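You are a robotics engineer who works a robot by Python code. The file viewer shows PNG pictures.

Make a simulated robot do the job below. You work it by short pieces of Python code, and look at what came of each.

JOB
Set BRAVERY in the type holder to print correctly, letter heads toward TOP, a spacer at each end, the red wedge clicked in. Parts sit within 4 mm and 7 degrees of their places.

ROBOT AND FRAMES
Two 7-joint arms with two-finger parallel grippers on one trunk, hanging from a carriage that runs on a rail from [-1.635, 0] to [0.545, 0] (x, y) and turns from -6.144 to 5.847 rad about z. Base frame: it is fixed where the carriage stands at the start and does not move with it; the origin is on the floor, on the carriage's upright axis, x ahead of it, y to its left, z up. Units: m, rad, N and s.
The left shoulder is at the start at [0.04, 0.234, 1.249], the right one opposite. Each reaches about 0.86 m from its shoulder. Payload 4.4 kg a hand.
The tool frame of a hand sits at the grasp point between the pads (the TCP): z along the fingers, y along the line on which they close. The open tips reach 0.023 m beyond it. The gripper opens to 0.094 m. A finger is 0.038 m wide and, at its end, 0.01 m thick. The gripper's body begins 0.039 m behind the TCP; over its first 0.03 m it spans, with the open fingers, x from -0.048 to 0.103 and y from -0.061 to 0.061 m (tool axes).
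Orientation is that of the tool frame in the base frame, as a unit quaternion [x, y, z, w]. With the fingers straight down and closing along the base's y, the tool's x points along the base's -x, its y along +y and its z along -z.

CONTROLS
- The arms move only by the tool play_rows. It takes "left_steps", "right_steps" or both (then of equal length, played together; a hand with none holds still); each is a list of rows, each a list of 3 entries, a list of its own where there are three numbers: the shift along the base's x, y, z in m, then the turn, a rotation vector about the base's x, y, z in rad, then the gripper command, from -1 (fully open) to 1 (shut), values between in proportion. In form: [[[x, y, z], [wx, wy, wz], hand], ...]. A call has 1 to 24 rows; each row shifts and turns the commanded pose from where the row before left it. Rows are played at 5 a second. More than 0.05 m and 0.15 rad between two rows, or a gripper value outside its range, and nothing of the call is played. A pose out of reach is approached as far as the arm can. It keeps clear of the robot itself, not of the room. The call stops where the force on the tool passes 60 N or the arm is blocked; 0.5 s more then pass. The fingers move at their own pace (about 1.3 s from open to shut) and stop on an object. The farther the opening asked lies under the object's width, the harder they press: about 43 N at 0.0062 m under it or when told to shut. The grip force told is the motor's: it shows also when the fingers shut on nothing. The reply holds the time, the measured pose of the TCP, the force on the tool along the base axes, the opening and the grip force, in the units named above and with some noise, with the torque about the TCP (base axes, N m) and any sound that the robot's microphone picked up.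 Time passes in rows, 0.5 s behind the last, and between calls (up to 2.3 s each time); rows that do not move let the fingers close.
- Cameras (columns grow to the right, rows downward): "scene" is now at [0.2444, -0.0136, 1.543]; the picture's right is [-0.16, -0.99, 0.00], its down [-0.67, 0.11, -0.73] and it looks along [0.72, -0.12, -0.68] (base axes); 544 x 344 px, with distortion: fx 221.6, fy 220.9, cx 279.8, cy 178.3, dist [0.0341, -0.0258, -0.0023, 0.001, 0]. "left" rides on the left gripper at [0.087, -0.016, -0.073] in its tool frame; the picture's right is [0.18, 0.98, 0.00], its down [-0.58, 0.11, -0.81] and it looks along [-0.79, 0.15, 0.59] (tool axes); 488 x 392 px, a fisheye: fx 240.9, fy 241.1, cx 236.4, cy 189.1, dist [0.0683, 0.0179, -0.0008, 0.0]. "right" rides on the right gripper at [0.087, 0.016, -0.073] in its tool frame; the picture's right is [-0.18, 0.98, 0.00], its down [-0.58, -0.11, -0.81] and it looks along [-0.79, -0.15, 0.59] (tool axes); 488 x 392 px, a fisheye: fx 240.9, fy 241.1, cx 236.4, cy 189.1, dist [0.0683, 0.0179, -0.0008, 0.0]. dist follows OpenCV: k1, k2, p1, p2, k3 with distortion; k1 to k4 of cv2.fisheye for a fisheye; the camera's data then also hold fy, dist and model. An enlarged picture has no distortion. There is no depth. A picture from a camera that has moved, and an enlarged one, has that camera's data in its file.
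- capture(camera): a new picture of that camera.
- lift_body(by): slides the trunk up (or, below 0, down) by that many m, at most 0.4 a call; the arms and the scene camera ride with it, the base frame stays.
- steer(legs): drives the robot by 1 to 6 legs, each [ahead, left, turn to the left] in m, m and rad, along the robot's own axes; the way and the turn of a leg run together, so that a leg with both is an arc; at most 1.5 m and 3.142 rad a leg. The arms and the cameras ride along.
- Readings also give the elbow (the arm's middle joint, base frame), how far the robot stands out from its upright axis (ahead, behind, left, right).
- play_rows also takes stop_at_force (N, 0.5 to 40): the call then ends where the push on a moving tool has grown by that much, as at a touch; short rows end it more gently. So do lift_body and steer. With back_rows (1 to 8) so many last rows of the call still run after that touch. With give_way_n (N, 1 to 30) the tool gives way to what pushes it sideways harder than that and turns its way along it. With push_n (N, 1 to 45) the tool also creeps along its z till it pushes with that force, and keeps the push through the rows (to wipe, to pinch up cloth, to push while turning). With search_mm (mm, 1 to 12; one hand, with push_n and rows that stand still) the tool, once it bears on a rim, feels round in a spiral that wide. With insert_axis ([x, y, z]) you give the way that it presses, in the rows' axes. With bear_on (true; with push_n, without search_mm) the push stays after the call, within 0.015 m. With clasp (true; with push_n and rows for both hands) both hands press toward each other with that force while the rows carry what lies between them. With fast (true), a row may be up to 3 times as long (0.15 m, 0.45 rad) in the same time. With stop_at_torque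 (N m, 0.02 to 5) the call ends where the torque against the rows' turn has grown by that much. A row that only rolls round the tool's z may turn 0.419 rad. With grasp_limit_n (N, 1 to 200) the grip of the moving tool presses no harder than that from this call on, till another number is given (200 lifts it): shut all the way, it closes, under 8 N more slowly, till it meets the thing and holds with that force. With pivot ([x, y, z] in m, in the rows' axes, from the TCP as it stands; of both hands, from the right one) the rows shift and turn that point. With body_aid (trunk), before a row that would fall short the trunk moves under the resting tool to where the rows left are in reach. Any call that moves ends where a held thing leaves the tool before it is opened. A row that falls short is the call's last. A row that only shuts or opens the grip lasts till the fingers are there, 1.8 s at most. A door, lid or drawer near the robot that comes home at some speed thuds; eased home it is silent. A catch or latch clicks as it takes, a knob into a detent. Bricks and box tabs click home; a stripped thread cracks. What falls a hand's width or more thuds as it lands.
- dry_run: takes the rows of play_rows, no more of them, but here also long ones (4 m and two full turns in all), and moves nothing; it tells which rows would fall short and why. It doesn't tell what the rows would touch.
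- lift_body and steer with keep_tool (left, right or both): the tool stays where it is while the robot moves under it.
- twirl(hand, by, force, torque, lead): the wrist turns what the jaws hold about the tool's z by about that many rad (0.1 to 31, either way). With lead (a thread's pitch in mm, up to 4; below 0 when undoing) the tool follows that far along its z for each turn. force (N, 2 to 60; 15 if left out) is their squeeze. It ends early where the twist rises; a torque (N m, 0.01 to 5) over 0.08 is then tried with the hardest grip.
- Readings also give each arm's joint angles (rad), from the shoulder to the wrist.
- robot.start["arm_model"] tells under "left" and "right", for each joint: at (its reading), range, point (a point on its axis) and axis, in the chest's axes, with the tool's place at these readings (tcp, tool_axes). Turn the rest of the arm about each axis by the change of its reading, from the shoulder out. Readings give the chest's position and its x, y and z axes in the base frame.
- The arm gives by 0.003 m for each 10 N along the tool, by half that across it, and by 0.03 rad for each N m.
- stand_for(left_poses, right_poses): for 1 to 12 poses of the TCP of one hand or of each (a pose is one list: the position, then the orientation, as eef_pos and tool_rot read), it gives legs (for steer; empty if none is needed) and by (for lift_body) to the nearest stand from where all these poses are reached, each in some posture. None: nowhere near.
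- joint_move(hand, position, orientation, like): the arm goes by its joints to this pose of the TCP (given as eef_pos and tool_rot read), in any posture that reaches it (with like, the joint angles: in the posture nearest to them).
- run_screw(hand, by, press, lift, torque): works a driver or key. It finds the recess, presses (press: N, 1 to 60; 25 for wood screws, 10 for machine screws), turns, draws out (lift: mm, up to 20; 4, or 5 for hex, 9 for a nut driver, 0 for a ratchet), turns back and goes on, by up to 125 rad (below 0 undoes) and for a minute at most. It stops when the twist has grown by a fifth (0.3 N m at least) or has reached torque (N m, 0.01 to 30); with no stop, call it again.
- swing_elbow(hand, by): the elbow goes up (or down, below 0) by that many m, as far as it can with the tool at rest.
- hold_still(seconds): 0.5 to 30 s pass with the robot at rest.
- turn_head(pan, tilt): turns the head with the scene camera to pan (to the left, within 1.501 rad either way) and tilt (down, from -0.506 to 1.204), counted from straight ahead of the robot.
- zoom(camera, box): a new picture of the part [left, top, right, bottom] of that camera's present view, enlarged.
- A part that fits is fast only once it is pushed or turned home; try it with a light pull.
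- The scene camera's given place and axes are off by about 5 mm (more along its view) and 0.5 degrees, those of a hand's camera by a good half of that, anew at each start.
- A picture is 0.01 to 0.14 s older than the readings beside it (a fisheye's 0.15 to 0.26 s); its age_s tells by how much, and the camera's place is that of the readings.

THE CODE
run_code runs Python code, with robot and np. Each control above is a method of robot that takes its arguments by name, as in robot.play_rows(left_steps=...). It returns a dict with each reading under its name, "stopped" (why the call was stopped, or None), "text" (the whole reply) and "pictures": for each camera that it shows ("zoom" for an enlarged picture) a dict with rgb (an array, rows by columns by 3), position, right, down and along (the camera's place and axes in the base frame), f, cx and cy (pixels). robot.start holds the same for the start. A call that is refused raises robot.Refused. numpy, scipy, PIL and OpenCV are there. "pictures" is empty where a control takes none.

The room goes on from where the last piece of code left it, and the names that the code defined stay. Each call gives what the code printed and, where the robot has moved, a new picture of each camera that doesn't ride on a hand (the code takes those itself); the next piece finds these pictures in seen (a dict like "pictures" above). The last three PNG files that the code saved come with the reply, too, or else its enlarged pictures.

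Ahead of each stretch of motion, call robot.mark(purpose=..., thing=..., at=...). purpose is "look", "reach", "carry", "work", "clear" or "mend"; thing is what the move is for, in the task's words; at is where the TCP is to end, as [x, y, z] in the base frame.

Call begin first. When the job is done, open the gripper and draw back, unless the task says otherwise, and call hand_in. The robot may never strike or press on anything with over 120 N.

Request:
begin()

```text
The code runs in /workdir/runs/start0.
clock: 0.0
left_eef_pos: [0.5762, 0.0638, 1.2291]
left_tool_rot: [0.0, 1.0, 0.0, 0.0]
left_contact_force: [0.2, 0.2, 0.5]
left_moment: [-0.01, 0.02, 0.02]
left_opening: 0.0938
left_grip_force: 0.1
left_joint angles: [1.552, 0.276, -1.114, 1.381, 1.461, -2.011, 1.077]
left_elbow: [0.4072, 0.3103, 1.2565]
right_eef_pos: [0.3879, -0.3437, 1.1912]
right_tool_rot: [0.0, 1.0, 0.0, -0.001]
right_contact_force: [-0.1, 0.1, 1.1]
right_moment: [0.04, -0.01, 0.0]
right_opening: 0.0942
right_grip_force: 0.0
right_joint angles: [1.211, 1.173, -0.794, 2.189, -1.422, 2.011, -2.147]
right_elbow: [0.2032, -0.5685, 1.2107]
trunk travel left (down, up): [-0.386, 0.384]
robot x, y, heading: [-0.0001, 0.0009, 0.002]
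stands out: [0.628, 0.094, 0.391, 0.651]
chest position: [-0.0001, -0.0003, 1.2492]
chest axes: [[1.0, 0.0, 0.0], [0.0, 1.0, 0.0], [0.0, 0.0, 1.0]]
head pan, tilt: [-0.161, 0.75]
at 0 s; pictures: scene
```

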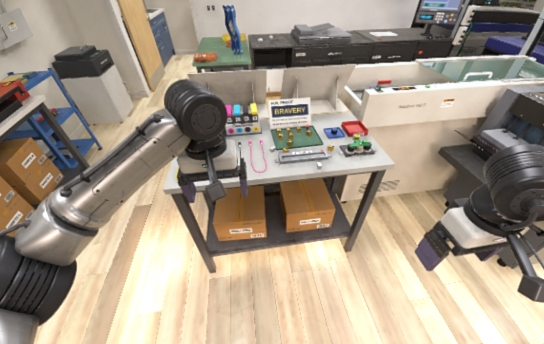

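```python
print({k:v for k,v in robot.start.items() if k not in('pictures','text')})
z=robot.zoom(camera="scene",box=[240,90,400,190])
z2=robot.zoom(camera="scene",box=[262,115,352,175])
print({k:v for k,v in z['pictures']['zoom'].items() if k!='rgb'}, z['pictures']['zoom']['rgb'].shape)
```

```text
{'stopped': None, 'clock': 0.0, 'left_eef_pos': [0.5762, 0.0638, 1.2291], 'left_tool_rot': [0.0, 1.0, 0.0, 0.0], 'left_contact_force': [0.2, 0.2, 0.5], 'left_moment': [-0.01, 0.02, 0.02], 'left_opening': 0.0938, 'left_grip_force': 0.1, 'left_joint angles': [1.552, 0.276, -1.114, 1.381, 1.461, -2.011, 1.077], 'left_elbow': [0.4072, 0.3103, 1.2565], 'right_eef_pos': [0.3879, -0.3437, 1.1912], 'right_tool_rot': [0.0, 1.0, 0.0, -0.001], 'right_contact_force': [-0.1, 0.1, 1.1], 'right_moment': [0.04, -0.01, 0.0], 'right_opening': 0.0942, 'right_grip_force': 0.0, 'right_joint angles': [1.211, 1.173, -0.794, 2.189, -1.422, 2.011, -2.147], 'right_elbow': [0.2032, -0.5685, 1.2107], 'trunk travel left (down, up)': [-0.386, 0.384], 'robot x, y, heading': [-0.0001, 0.0009, 0.002], 'stands out': [0.628, 0.094, 0.391, 0.651], 'chest position': [-0.0001, -0.0003, 1.2492], 'chest axes': [[1.0, 0.0, 0.0], [0.0, 1.0, 0.0], [0.0, 0.0, 1.0]], 'head pan, tilt': [-0.161, 0.75], 'arm_model': {'left': {'at': [1.5523, 0.27559, -1.11404, 1.3809, 1.46032, -2.0101, 1.07652], 'range': [[-1.15192, 2.96706], [-0.40143, 2.56563], [-2.56563, 2.56563], [0.03491, 2.51327], [-2.86234, 2.86234], [-2.00713, 2.00713], [-3.00197, 3.00197]], 'point': [[0.04, 0.1614, 0.0], [0.04, 0.2344, 0.0], [0.1481, 0.2649, -0.002], [0.4082, 0.3093, 0.007], [0.481, 0.2397, 0.0482], [0.576, 0.0634, 0.1423], [0.576, 0.0634, 0.0873]], 'axis': [[0.0, -1.0, 0.0], [0.0185, 0.0, 0.9998], [-0.9621, -0.2722, 0.0178], [0.1034, -0.4244, -0.8996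], [-0.4294, 0.7967, -0.4252], [-0.8803, -0.4745, 0.0], [0.0, -0.0001, 1.0]], 'slides': [False, False, False, False, False, False, False], 'tcp': [0.576, 0.0634, -0.0197], 'tool_axes': [[-1.0, 0.0, 0.0], [0.0, 1.0, 0.0001], [0.0, 0.0001, -1.0]]}, 'right': {'at': [1.21091, 1.17251, -0.79447, 2.18812, -1.42244, 2.00992, -2.14745], 'range': [[-1.15192, 2.96706], [-0.40143, 2.56563], [-2.56563, 2.56563], [0.03491, 2.51327], [-2.86234, 2.86234], [-2.00713, 2.00713], [-3.00197, 3.00197]], 'point': [[0.04, -0.1614, 0.0], [0.04, -0.2343, 0.0], [0.0808, -0.3379, -0.0153], [0.2029, -0.5709, -0.0379], [0.2791, -0.5103, 0.0106], [0.3883, -0.3422, 0.1046], [0.3883, -0.3423, 0.0496]], 'axis': [[0.0, -1.0, 0.0], [-0.3522, 0.0, -0.9359], [0.363, -0.9217, -0.1366], [-0.3531, -0.2718, 0.8952], [0.493, 0.7592, 0.4249], [-0.8386, 0.5448, -0.0003], [0.0001, -0.0005, -1.0]], 'slides': [False, False, False, False, False, False, False], 'tcp': [0.3883, -0.3423, -0.0574], 'tool_axes': [[-1.0, -0.0005, -0.0001], [-0.0005, 1.0, -0.0005], [0.0001, -0.0005, -1.0]]}}}
{'position': array([ 0.2444, -0.0136,  1.543 ]), 'right': array([-0.1598, -0.9872,  0.    ]), 'down': array([-0.6734,  0.109 , -0.7312]), 'along': array([ 0.7218, -0.1168, -0.6822]), 'f': 758.9, 'cx': 136.1, 'cy': 303.0, 'age_s': 0.08} (346, 544, 3)
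at 0 s; pictures: 002_zoom.png, 003_zoom.png
```

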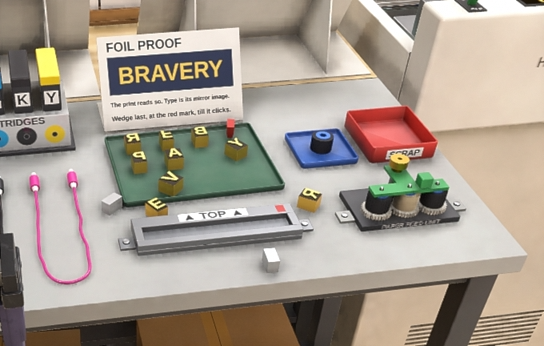

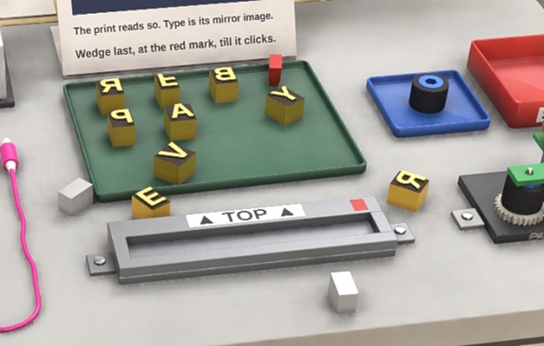

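```python
import pickle, cv2
from PIL import Image
P={}
def zz(name,cam,box,save=True):
    p=robot.zoom(camera=cam,box=box)['pictures']['zoom']; P[name]=p
    if save: Image.fromarray(p['rgb']).resize((p['rgb'].shape[1]*2,p['rgb'].shape[0]*2),Image.LANCZOS).save(name+'.png')
    return p
def ray(p,u,v):
    d=np.array(p['along'])+np.array(p['right'])*(u-p['cx'])/p['f']+np.array(p['down'])*(v-p['cy'])/p.get('fy',p['f'])
    return np.array(p['position']),d/np.linalg.norm(d)
def onz(p,u,v,z):
    o,d=ray(p,u,v); return o+d*(z-o[2])/d[2]
zz('a0','scene',[150,60,420,230])
zz('a1','scene',[262,115,352,175])
zz('a2','scene',[250,85,340,145])
print(robot.start['pictures']['scene'].keys())
for zt in (0.7,0.75,0.8,0.85,0.9):
    print(zt,onz(P['a1'],250,250,zt), onz(P['a0'],30,268,zt), onz(P['a0'],490,208,zt))
```

```text
dict_keys(['position', 'right', 'down', 'along', 'f', 'cx', 'cy', 'fy', 'dist', 'model', 'age_s', 'rgb'])
0.7 [ 1.29016018 -0.32777394  0.7       ] [1.12493218 0.44764906 0.7       ] [ 1.16263385 -0.84642999  0.7       ]
0.75 [ 1.22813407 -0.30913966  0.75      ] [1.07270607 0.42029146 0.75      ] [ 1.10817158 -0.79703319  0.75      ]
0.8 [ 1.16610796 -0.29050538  0.8       ] [1.02047996 0.39293386 0.8       ] [ 1.05370931 -0.74763639  0.8       ]
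0.85 [ 1.10408186 -0.2718711   0.85      ] [0.96825385 0.36557627 0.85      ] [ 0.99924705 -0.6982396   0.85      ]
0.9 [ 1.04205575 -0.25323682  0.9       ] [0.91602775 0.33821867 0.9       ] [ 0.94478478 -0.6488428   0.9       ]
at 0 s; pictures: a0.png, a1.png, a2.png
```

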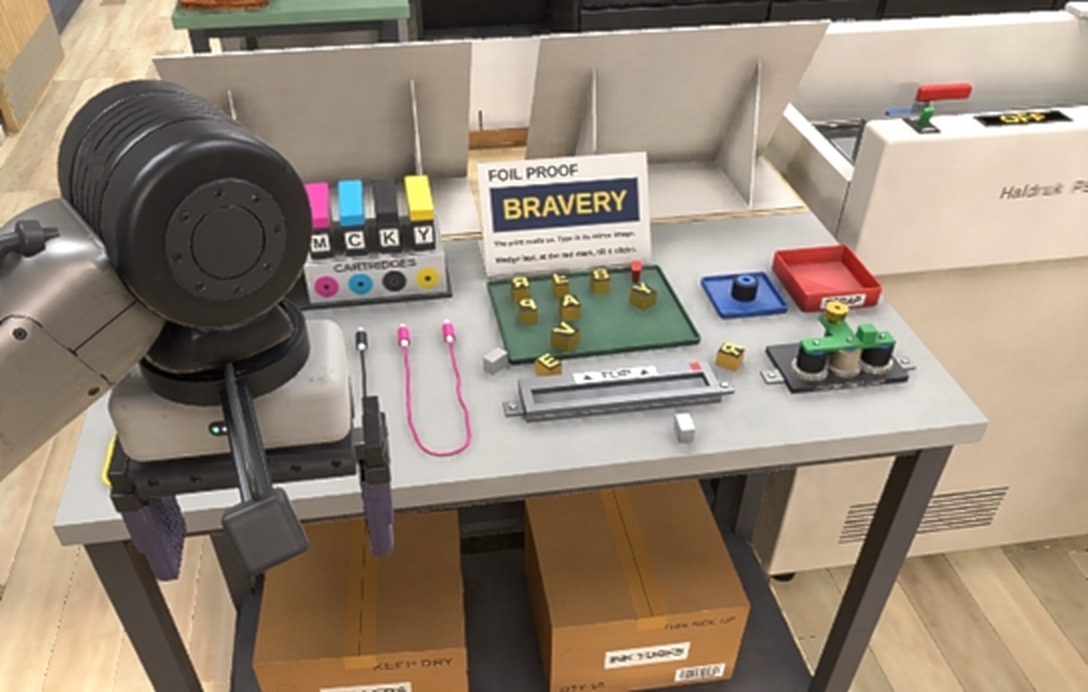

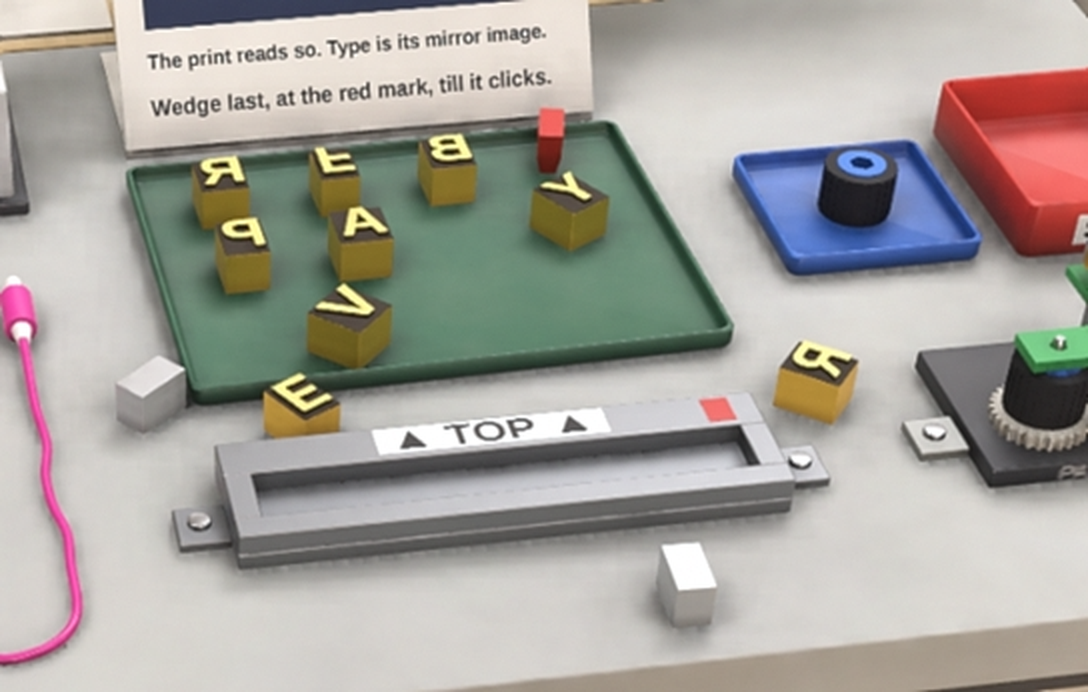

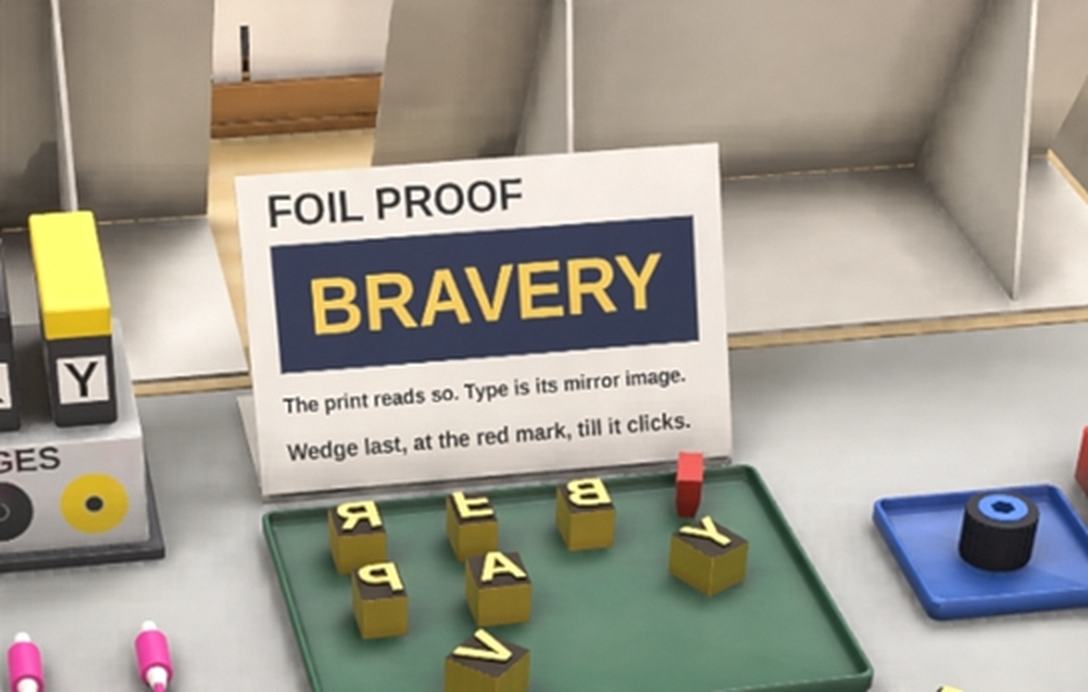

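```python
for c in ('left','right'):
    p=robot.capture(camera=c)['pictures'][c]; P['c0'+c]=p
    Image.fromarray(p['rgb']).resize((976,784),Image.LANCZOS).save('c0'+c+'.png')
    print({k:v for k,v in p.items() if k!='rgb'})
```

```text
{'position': array([0.4878, 0.0473, 1.303 ]), 'right': array([-0.1831,  0.9831,  0.0011]), 'down': array([0.5801, 0.1072, 0.8074]), 'along': array([ 0.7937,  0.1485, -0.59  ]), 'f': 240.9, 'cx': 236.4, 'cy': 189.1, 'fy': 241.1, 'dist': array([ 0.0683,  0.0179, -0.0008,  0.    ]), 'model': 'fisheye', 'age_s': 0.228}
{'position': array([ 0.3011, -0.3262,  1.2631]), 'right': array([ 0.1835,  0.983 , -0.0027]), 'down': array([ 0.5812, -0.1063,  0.8068]), 'along': array([ 0.7928, -0.1496, -0.5908]), 'f': 240.9, 'cx': 236.4, 'cy': 189.1, 'fy': 241.1, 'dist': array([ 0.0683,  0.0179, -0.0008,  0.    ]), 'model': 'fisheye', 'age_s': 0.239}
at 0 s; pictures: c0left.png, c0right.png
```

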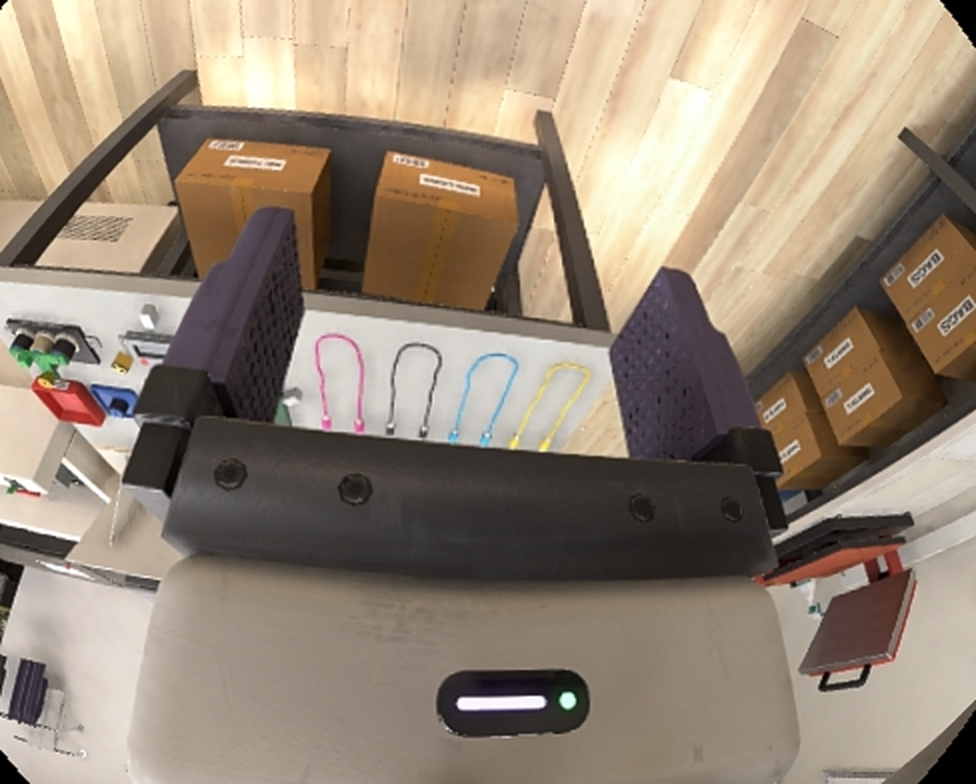

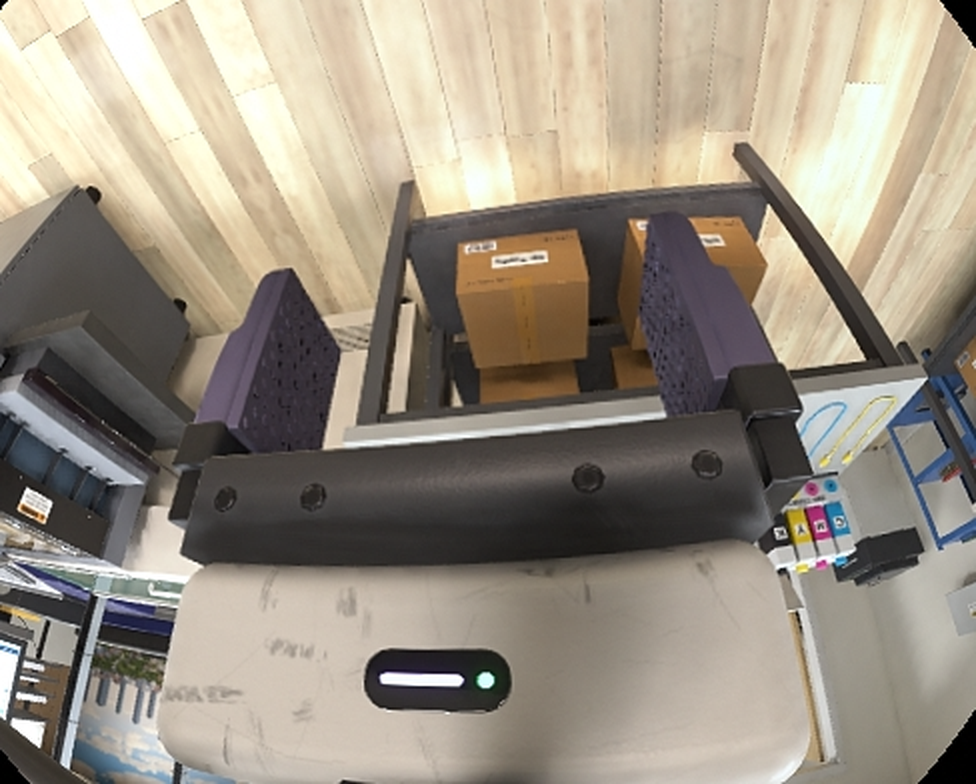

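```python
p=zz('l0','left',[30,130,120,210]); print({k:v for k,v in p.items() if k!='rgb'},p['rgb'].shape)
p=zz('l1','left',[130,150,220,230]); print({k:v for k,v in p.items() if k!='rgb'},p['rgb'].shape)
```

```text
{'position': array([0.4878, 0.0473, 1.303 ]), 'right': array([-0.1831,  0.9831,  0.0011]), 'down': array([0.5801, 0.1072, 0.8074]), 'along': array([ 0.7937,  0.1485, -0.59  ]), 'f': 866.5, 'cx': 934.6, 'cy': 331.1, 'age_s': 0.228} (488, 488, 3)
{'position': array([0.4878, 0.0473, 1.303 ]), 'right': array([-0.1831,  0.9831,  0.0011]), 'down': array([0.5801, 0.1072, 0.8074]), 'along': array([ 0.7937,  0.1485, -0.59  ]), 'f': 1215.9, 'cx': 570.6, 'cy': 238.9, 'age_s': 0.228} (488, 488, 3)
at 0 s; pictures: l0.png, l1.png
```

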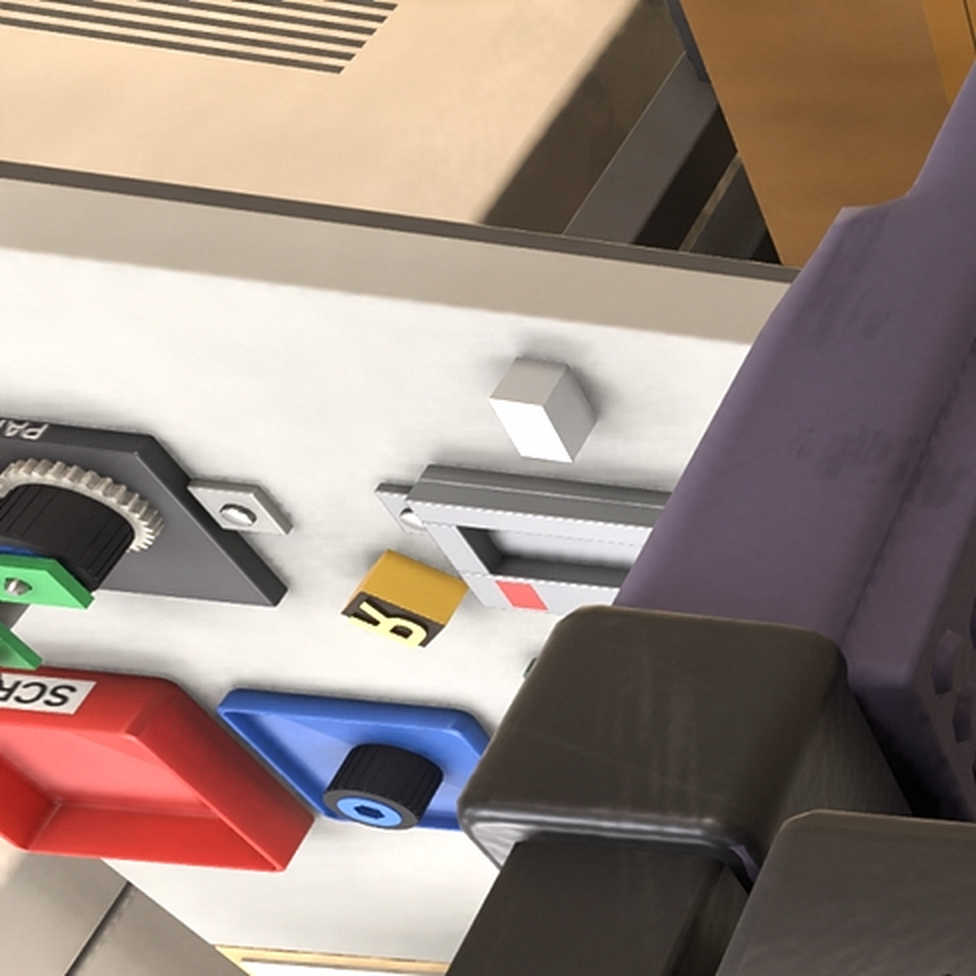

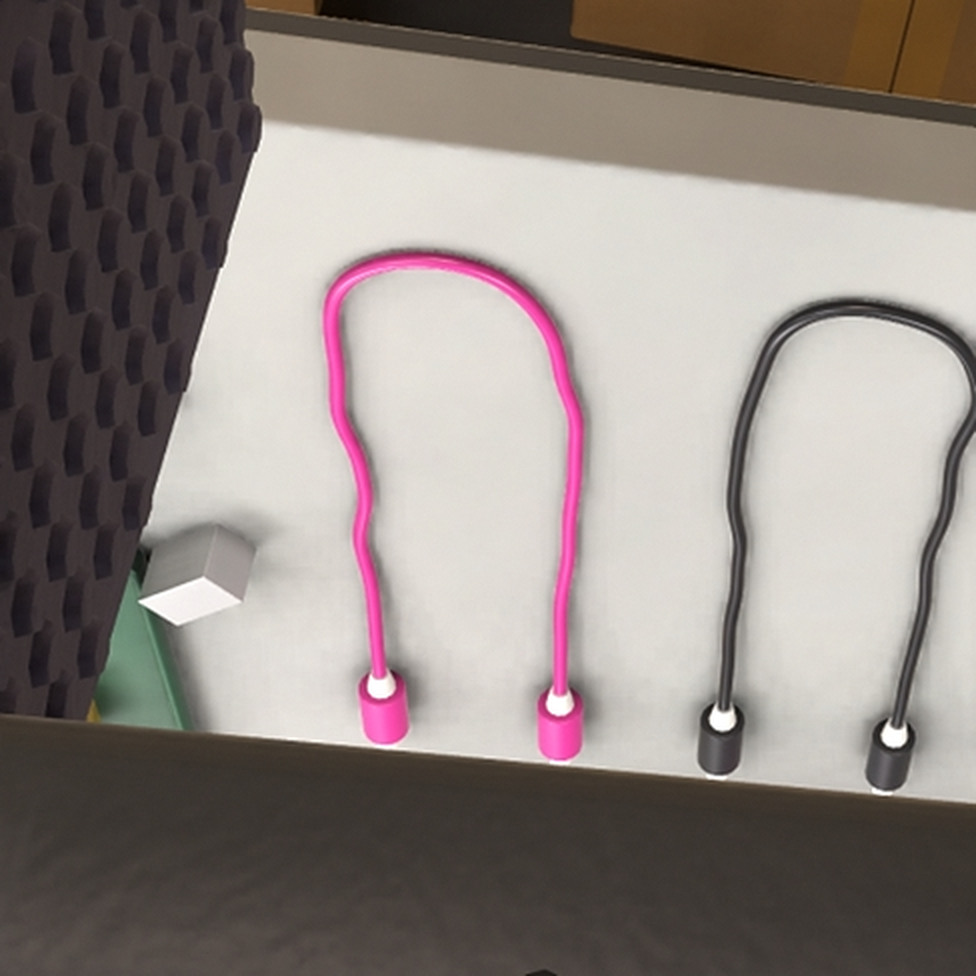

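```python
def tri(obs):
    A=np.zeros((3,3));b=np.zeros(3);R=[]
    for n,u,v in obs:
        o,d=ray(P[n],(u+.5)/2-.5,(v+.5)/2-.5);M=np.eye(3)-np.outer(d,d);A+=M;b+=M@o;R.append((o,M))
    x=np.linalg.solve(A,b);return x.round(4),[round(float(np.linalg.norm(M@(x-o))),4) for o,M in R]
print('red',tri([('a1',717,409),('l0',522,595)]))
print('screw',tri([('a1',934,432),('l0',238,514)]))
print('spacer top',tri([('a1',688,567),('l0',531,429)]))
print('spacer bot',tri([('a1',673,627),('l0',567,364)]))
print('spacer2 top',tri([('a1',151,376),('l1',191,600)]))
print('roller',tri([('a1',860,162),('l0',368,812)]))
```

```text
red (array([ 1.0937, -0.3624,  0.8932]), [0.0026, 0.0026])
screw (array([ 1.0759, -0.4553,  0.8827]), [0.0029, 0.0029])
spacer top (array([ 0.9902, -0.318 ,  0.8957]), [0.0023, 0.0023])
spacer bot (array([ 0.9782, -0.3107,  0.8754]), [0.0022, 0.0022])
spacer2 top (array([ 1.1701, -0.1275,  0.8851]), [0.0016, 0.0016])
roller (array([ 1.2547, -0.4812,  0.9077]), [0.0035, 0.0035])
at 0 s; pictures: none, as the robot has not moved
```

```python
def proj(p,X):
    X=np.asarray(X,float); d=X-np.array(p['position'])
    a=d@np.array(p['along']); x=d@np.array(p['right'])/a; y=d@np.array(p['down'])/a
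    if p.get('model')=='fisheye':
        r=np.hypot(x,y); th=np.arctan(r); k=p['dist']; s=th*(1+k[0]*th**2+k[1]*th**4+k[2]*th**6+k[3]*th**8)/np.maximum(r,1e-9); x=x*s;y=y*s
    return np.stack([p['cx']+p['f']*x,p['cy']+p.get('fy',p['f'])*y],-1)
def ortho(p,z,xr,yr,res,name=None,grid=0.02):
    xs=np.arange(xr[1],xr[0],-res); ys=np.arange(yr[1],yr[0],-res)
    X,Y=np.meshgrid(xs,ys,indexing='ij'); uv=proj(p,np.stack([X,Y,np.full_like(X,z)],-1)).astype(np.float32)
    im=cv2.remap(np.ascontiguousarray(p['rgb']),uv[...,0],uv[...,1],cv2.INTER_CUBIC)
    if grid:
        for x in np.arange(np.ceil(xr[0]/grid)*grid,xr[1],grid):
            r=int(round((xr[1]-x)/res)); cv2.line(im,(0,r),(12,r),(255,0,0),1); cv2.putText(im,'%.3f'%x,(14,r+4),0,0.4,(255,0,0),1)
        for y in np.arange(np.ceil(yr[0]/grid)*grid,yr[1],grid):
            c=int(round((yr[1]-y)/res)); cv2.line(im,(c,0),(c,12),(255,0,0),1); cv2.putText(im,'%.3f'%y,(c-22,24),0,0.35,(255,0,0),1)
    if name: Image.fromarray(im).save(name+'.png')
    return im
ortho(P['a1'],0.893,(0.95,1.35),(-0.48,-0.08),0.0004,'o1');
```

```text
at 0 s; pictures: o1.png
```

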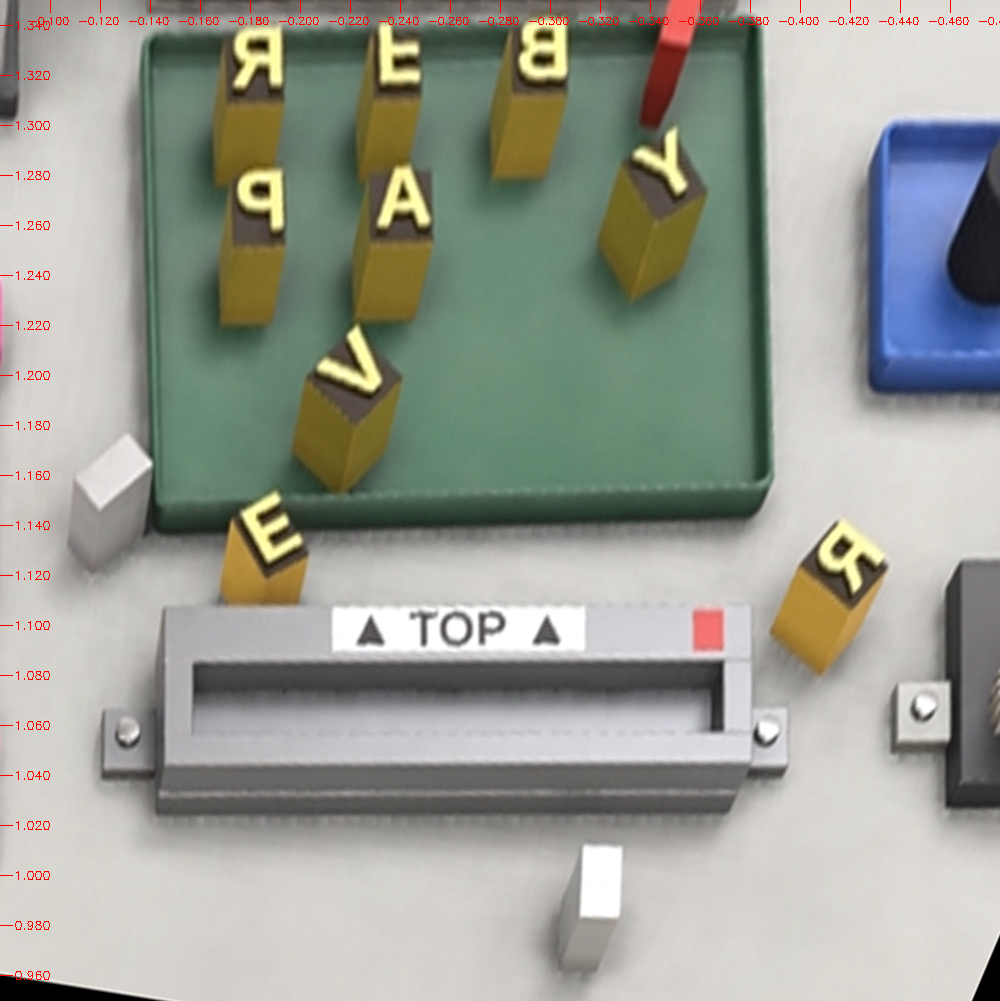

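```python
zz('f0','scene',[395,205,495,280]); zz('f1','scene',[170,150,260,210])
p=zz('f2','right',[70,80,420,260])
from scipy.spatial.transform import Rotation as Rot
def quat(psi_deg):
    # fingers down, tool x (camera side) along azimuth psi
    return (Rot.from_euler('z',psi_deg-180,degrees=True)*Rot.from_quat([0,1,0,0])).as_quat()
poses=[[1.162,-0.125,0.905,40],[1.28,-0.345,0.905,125],[1.125,-0.417,0.905,139],[1.135,-0.188,0.905,-60],[1.2,-0.22,0.905,140],[1.323,-0.183,0.905,90],[1.325,-0.296,0.905,90],[0.997,-0.32,0.905,90],[1.32,-0.35,0.91,90],[1.07,-0.165,0.91,90],[1.07,-0.365,0.91,90]]
r=robot.stand_for(right_poses=[list(q[:3])+list(map(float,quat(q[3]))) for q in poses]); print(r)
```

```text
{'stopped': None, 'text': 'legs: [[0.542, 0.0, 0.0], [0.0, 0.0, 1.047]]\nby: -0.2', 'legs': [[0.542, 0.0, 0.0], [0.0, 0.0, 1.047]], 'by': -0.2, 'pictures': {}}
at 0 s; pictures: scene, f0.png, f1.png, f2.png
```

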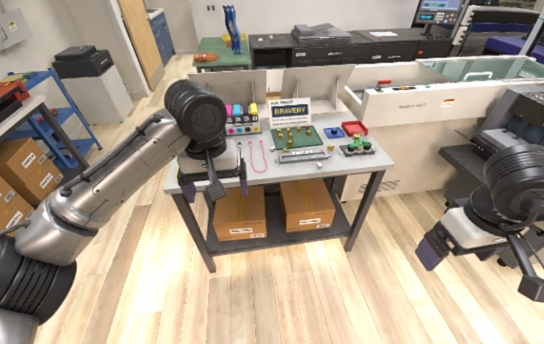

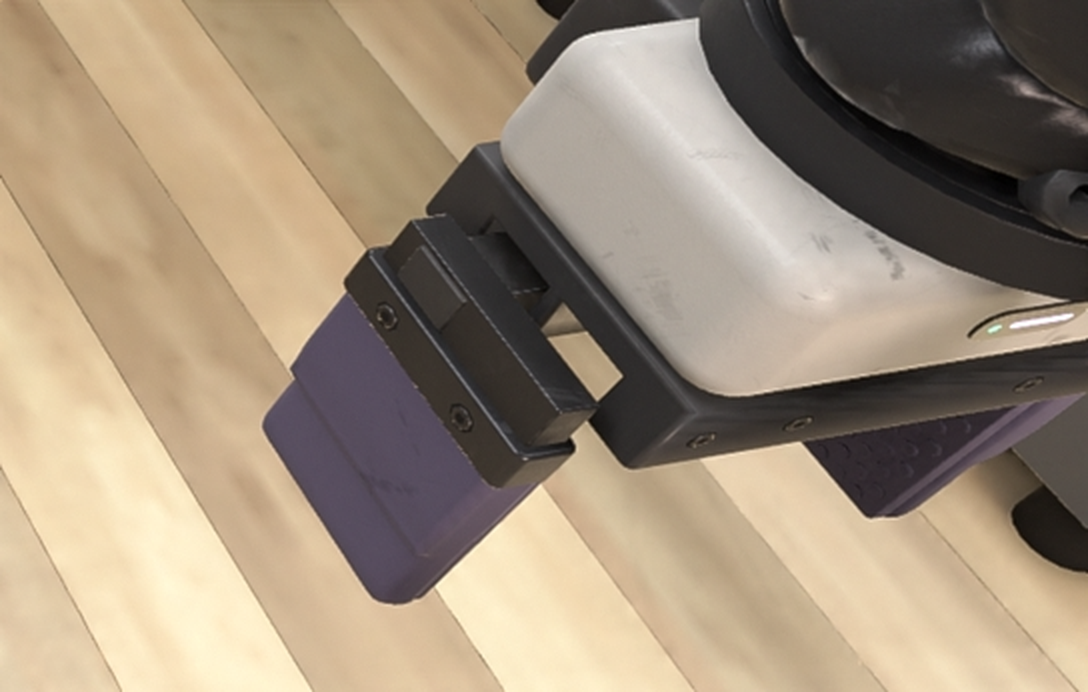

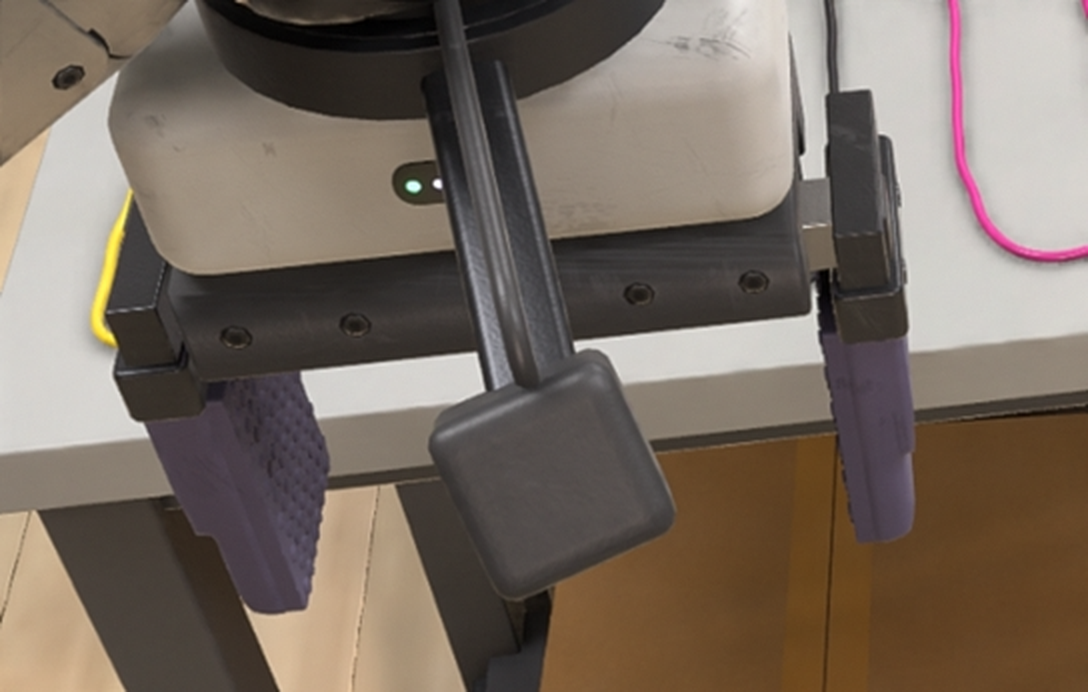

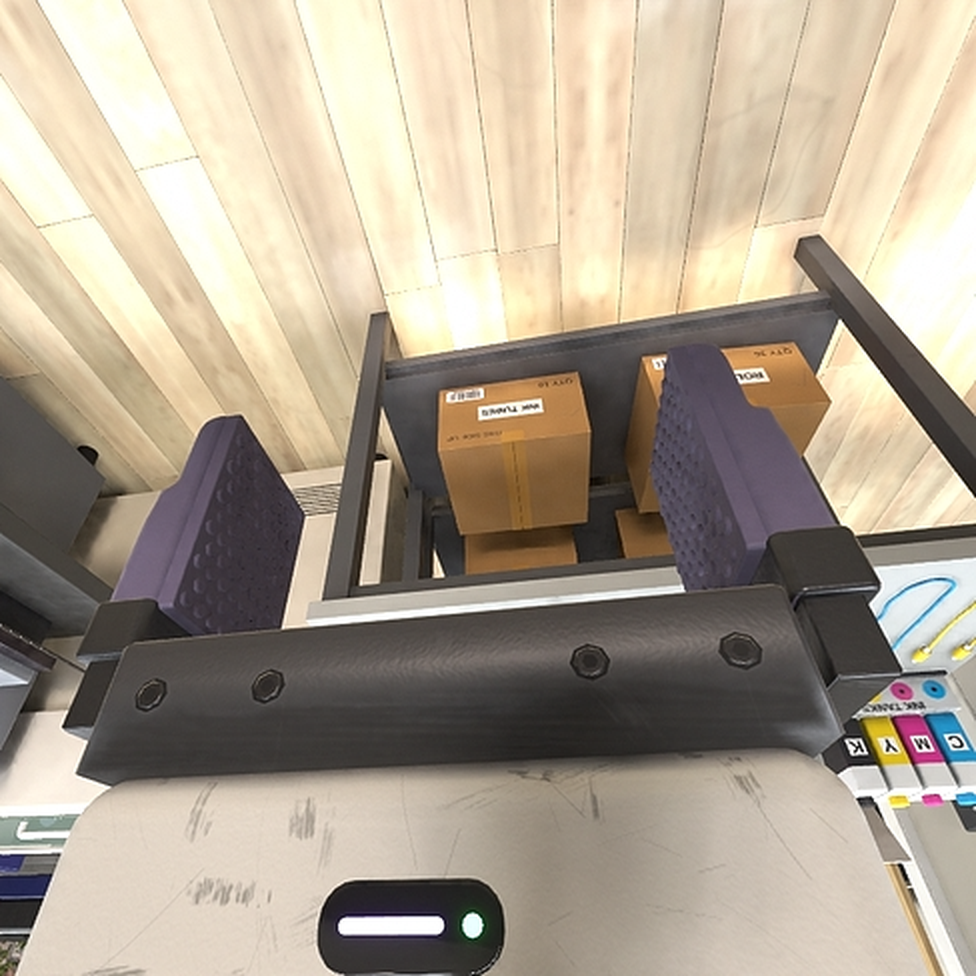

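```python
AM=robot.start['arm_model']['right']
from scipy.optimize import least_squares
def fk(q):
    R=np.eye(3);t=np.zeros(3);pts=[]
    for i in range(7):
        a=np.array(AM['axis'][i]);a=a/np.linalg.norm(a);p=np.array(AM['point'][i]);pts.append(R@p+t)
        Ri=Rot.from_rotvec(a*(q[i]-AM['at'][i])).as_matrix()
        t=t+R@(p-Ri@p);R=R@Ri
    return R@np.array(AM['tcp'])+t,R@np.array(AM['tool_axes']).T,np.array(pts)
rng=np.array(AM['range'])
def ik(pos,psi,th,lift,ez,q0):
    Rc=Rot.from_euler('z',th).as_matrix();c=np.array([0.543,0,1.249+lift])
    pc=Rc.T@(np.array(pos)-c);Rt=Rc.T@Rot.from_quat(quat(psi)).as_matrix()
    def f(q):
        p,R,pts=fk(q);return np.r_[(p-pc)*10,Rot.from_matrix(R@Rt.T).as_rotvec(),0.1*(pts[3][2]-ez)]
    s=least_squares(f,np.clip(q0,rng[:,0]+1e-3,rng[:,1]-1e-3),bounds=(rng[:,0],rng[:,1]))
    return s.x,np.linalg.norm(s.fun[:6]),Rc@fk(s.x)[2][3]+c
np.set_printoptions(precision=4,suppress=True,linewidth=160)
for th,lift in((0.8,-0.08),(0.95,-0.08),(1.047,-0.1)):
    print(th,lift)
    for q in poses:
        q0=np.array(AM['at']);q0[6]=np.radians(30-q[3])
        x,e,el=ik(q[:3],q[3],th,lift,-0.05,q0);print(q,x.round(2),round(e,4),el.round(2))
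```

```text
0.8 -0.08
[1.162, -0.125, 0.905, 40] [ 2.36  1.73 -2.57  1.99 -1.76  1.43  0.43] 0.0 [ 1.   -0.4   1.12]
[1.28, -0.345, 0.905, 125] [ 2.09  1.82 -2.2   1.33 -1.66  1.42 -1.82] 0.0 [ 0.97 -0.43  1.12]
[1.125, -0.417, 0.905, 139] [ 1.76  2.26 -1.89  1.79 -1.73  1.43 -2.07] 0.0 [ 0.81 -0.5   1.12]
[1.135, -0.188, 0.905, -60] [ 1.94  1.9  -2.15  2.07 -1.78  1.43  2.07] 0.0 [ 0.94 -0.45  1.12]
[1.2, -0.22, 0.905, 140] [ 2.02  1.85 -2.19  1.82 -1.73  1.43 -1.62] 0.0 [ 0.96 -0.44  1.12]
[1.323, -0.183, 0.905, 90] [ 0.57  1.42 -0.7   1.31 -1.66  1.42 -0.94] 0.0 [ 1.04 -0.35  1.12]
[1.325, -0.296, 0.905, 90] [ 2.29  1.61 -2.57  1.18 -1.49  1.3  -1.19] 0.0001 [ 1.02 -0.38  1.15]
[0.997, -0.32, 0.905, 90] [ 1.71  2.47 -1.96  2.34 -1.86  1.44 -0.86] 0.0 [ 0.73 -0.51  1.12]
[1.32, -0.35, 0.91, 90] [ 2.45  1.74 -2.53  1.12 -1.64  1.43 -1.32] 0.0 [ 1.   -0.4   1.12]
[1.07, -0.165, 0.91, 90] [ 1.89  1.94 -2.13  2.3  -1.83  1.45 -0.36] 0.0 [ 0.93 -0.46  1.12]
[1.07, -0.365, 0.91, 90] [ 1.74  2.35 -1.9   2.06 -1.77  1.45 -1.03] 0.0 [ 0.78 -0.5   1.12]
0.95 -0.08
[1.162, -0.125, 0.905, 40] [ 1.89  1.95 -2.09  2.05 -1.78  1.43  0.4 ] 0.0 [ 0.99 -0.4   1.12]
[1.28, -0.345, 0.905, 125] [ 1.85  2.03 -1.95  1.36 -1.67  1.42 -1.87] 0.0 [ 0.96 -0.41  1.12]
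[1.125, -0.417, 0.905, 139] [ 1.72  2.47 -1.84  1.77 -1.72  1.43 -2.16] 0.0 [ 0.81 -0.47  1.12]
[1.135, -0.188, 0.905, -60] [ 1.79  2.14 -1.99  2.11 -1.79  1.43  2.01] 0.0 [ 0.93 -0.44  1.12]
[1.2, -0.22, 0.905, 140] [ 1.82  2.07 -1.98  1.86 -1.74  1.43 -1.67] 0.0 [ 0.95 -0.42  1.12]
[1.323, -0.183, 0.905, 90] [ 2.23  1.77 -2.35  1.38 -1.67  1.42 -0.96] 0.0 [ 1.04 -0.34  1.12]
[1.325, -0.296, 0.905, 90] [ 2.    1.88 -2.1   1.23 -1.65  1.42 -1.23] 0.0 [ 1.01 -0.38  1.12]
[0.997, -0.32, 0.905, 90] [ 1.23  2.57 -1.95  2.32 -1.76  0.96 -0.86] 0.0007 [ 0.78 -0.47  1.26]
[1.32, -0.35, 0.91, 90] [ 1.95  1.92 -2.02  1.15 -1.65  1.43 -1.36] 0.0 [ 1.   -0.39  1.12]
[1.07, -0.165, 0.91, 90] [ 1.76  2.2  -2.    2.34 -1.85  1.45 -0.43] 0.0 [ 0.91 -0.44  1.12]
[1.07, -0.365, 0.91, 90] [ 1.64  2.57 -1.86  2.05 -1.74  1.38 -1.11] 0.0001 [ 0.77 -0.48  1.14]
1.047 -0.1
[1.162, -0.125, 0.905, 40] [ 1.8   2.12 -1.93  2.09 -1.76  1.49  0.35] 0.0 [ 0.97 -0.39  1.1 ]
[1.28, -0.345, 0.905, 125] [ 1.8   2.17 -1.83  1.37 -1.68  1.48 -1.91] 0.0 [ 0.96 -0.4   1.1 ]
[1.125, -0.417, 0.905, 139] [ 1.49  2.57 -1.83  1.75 -1.55  1.26 -2.2 ] 0.0004 [ 0.82 -0.45  1.17]
[1.135, -0.188, 0.905, -60] [ 1.75  2.3  -1.88  2.14 -1.77  1.49  1.96] 0.0 [ 0.91 -0.43  1.1 ]
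[1.2, -0.22, 0.905, 140] [ 1.77  2.23 -1.86  1.89 -1.73  1.49 -1.71] 0.0 [ 0.94 -0.41  1.1 ]
[1.323, -0.183, 0.905, 90] [ 1.96  1.91 -2.01  1.42 -1.69  1.48 -0.98] 0.0 [ 1.04 -0.34  1.1 ]
[1.325, -0.296, 0.905, 90] [ 1.88  2.02 -1.9   1.26 -1.68  1.48 -1.26] 0.0 [ 1.01 -0.37  1.1 ]
[0.997, -0.32, 0.905, 90] [ 0.77  2.57 -2.    2.32 -1.56  0.49 -0.94] 0.0006 [ 0.85 -0.38  1.35]
[1.32, -0.35, 0.91, 90] [ 1.86  2.06 -1.85  1.16 -1.68  1.5  -1.39] 0.0 [ 1.   -0.38  1.1 ]
[1.07, -0.165, 0.91, 90] [ 1.73  2.37 -1.89  2.37 -1.8   1.51 -0.5 ] 0.0 [ 0.89 -0.43  1.1 ]
[1.07, -0.365, 0.91, 90] [ 1.05  2.57 -1.91  2.04 -1.4   0.83 -1.2 ] 0.0008 [ 0.83 -0.43  1.29]
at 0 s; pictures: none, as the robot has not moved
```

```python
robot.mark(purpose="reach",thing="spacer",at=[1.06,0.04,1.19])
r=robot.steer(legs=[[0.542,0,0],[0,0,0.8]]);print(r['text'])
robot.mark(purpose="look",thing="type holder",at=r['right_eef_pos'])
r=robot.turn_head(pan=-1.42,tilt=0.9);print(r['text'])
```

```text
clock: 5.0
left_eef_pos: [0.8902, 0.4567, 1.2301]
left_tool_rot: [-0.387, 0.922, 0.0, 0.0]
left_contact_force: [-0.2, -0.5, 0.0]
left_moment: [-0.02, -0.03, 0.01]
left_opening: 0.0938
left_grip_force: 0.0
left_joint angles: [1.552, 0.276, -1.114, 1.382, 1.461, -2.009, 1.077]
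left_elbow: [0.5982, 0.5068, 1.2552]
right_eef_pos: [1.0494, 0.039, 1.1916]
right_tool_rot: [-0.388, 0.922, 0.0, 0.0]
right_contact_force: [0.5, -0.3, -0.1]
right_moment: [-0.05, -0.01, -0.01]
right_opening: 0.0942
right_grip_force: 0.0
right_joint angles: [1.211, 1.171, -0.796, 2.187, -1.422, 2.011, -2.147]
right_elbow: [1.0823, -0.2537, 1.2108]
trunk travel left (down, up): [-0.386, 0.384]
robot x, y, heading: [0.5334, -0.0021, 0.797]
stands out: [0.628, 0.094, 0.391, 0.651]
chest position: [0.5331, 0.0009, 1.2479]
chest axes: [[0.6993, 0.7148, 0.0001], [-0.7148, 0.6993, 0.0005], [0.0003, -0.0004, 1.0]]
head pan, tilt: [-0.161, 0.75]
clock: 6.9
left_eef_pos: [0.8913, 0.4567, 1.2285]
left_tool_rot: [-0.387, 0.922, 0.0, 0.0]
left_contact_force: [0.0, -0.2, 0.4]
left_moment: [-0.02, -0.04, 0.0]
left_opening: 0.0938
left_grip_force: 0.1
left_joint angles: [1.552, 0.276, -1.114, 1.381, 1.461, -2.011, 1.077]
left_elbow: [0.5988, 0.5073, 1.2528]
right_eef_pos: [1.0489, 0.0375, 1.1914]
right_tool_rot: [-0.388, 0.922, 0.0, 0.0]
right_contact_force: [0.2, 0.0, 0.1]
right_moment: [-0.03, 0.03, -0.03]
right_opening: 0.0942
right_grip_force: 0.1
right_joint angles: [1.211, 1.173, -0.794, 2.189, -1.422, 2.011, -2.147]
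right_elbow: [1.0823, -0.2537, 1.2108]
trunk travel left (down, up): [-0.386, 0.384]
robot x, y, heading: [0.5334, -0.0021, 0.797]
stands out: [0.628, 0.094, 0.391, 0.651]
chest position: [0.5333, 0.0004, 1.2479]
chest axes: [[0.6998, 0.7143, 0.0], [-0.7143, 0.6998, 0.0], [0.0, 0.0, 1.0]]
head pan, tilt: [-1.421, 0.901]
at 7 s; pictures: scene
```

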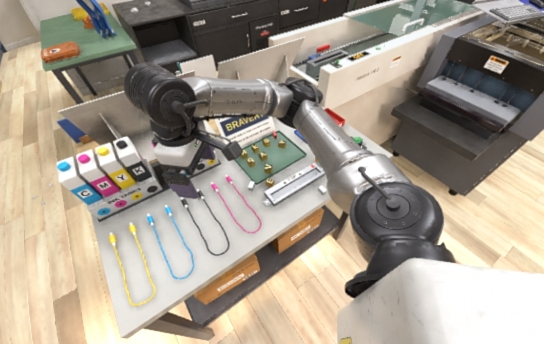

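```python
p=zz('b0','scene',[235,155,330,215]);print({k:v for k,v in p.items() if k!='rgb'})
zz('b1','scene',[220,112,315,172]);
p=robot.capture(camera='right')['pictures']['right'];P['c1']=p;Image.fromarray(p['rgb']).resize((976,784),Image.LANCZOS).save('c1.png')
```

```text
{'position': array([0.7084, 0.0689, 1.5308]), 'right': array([-0.5857, -0.8105,  0.    ]), 'down': array([-0.6349,  0.4588, -0.6216]), 'along': array([ 0.5039, -0.3641, -0.7833]), 'f': 1270.4, 'cx': 256.7, 'cy': 134.1, 'age_s': 0.09}
at 7 s; pictures: b0.png, b1.png, c1.png
```

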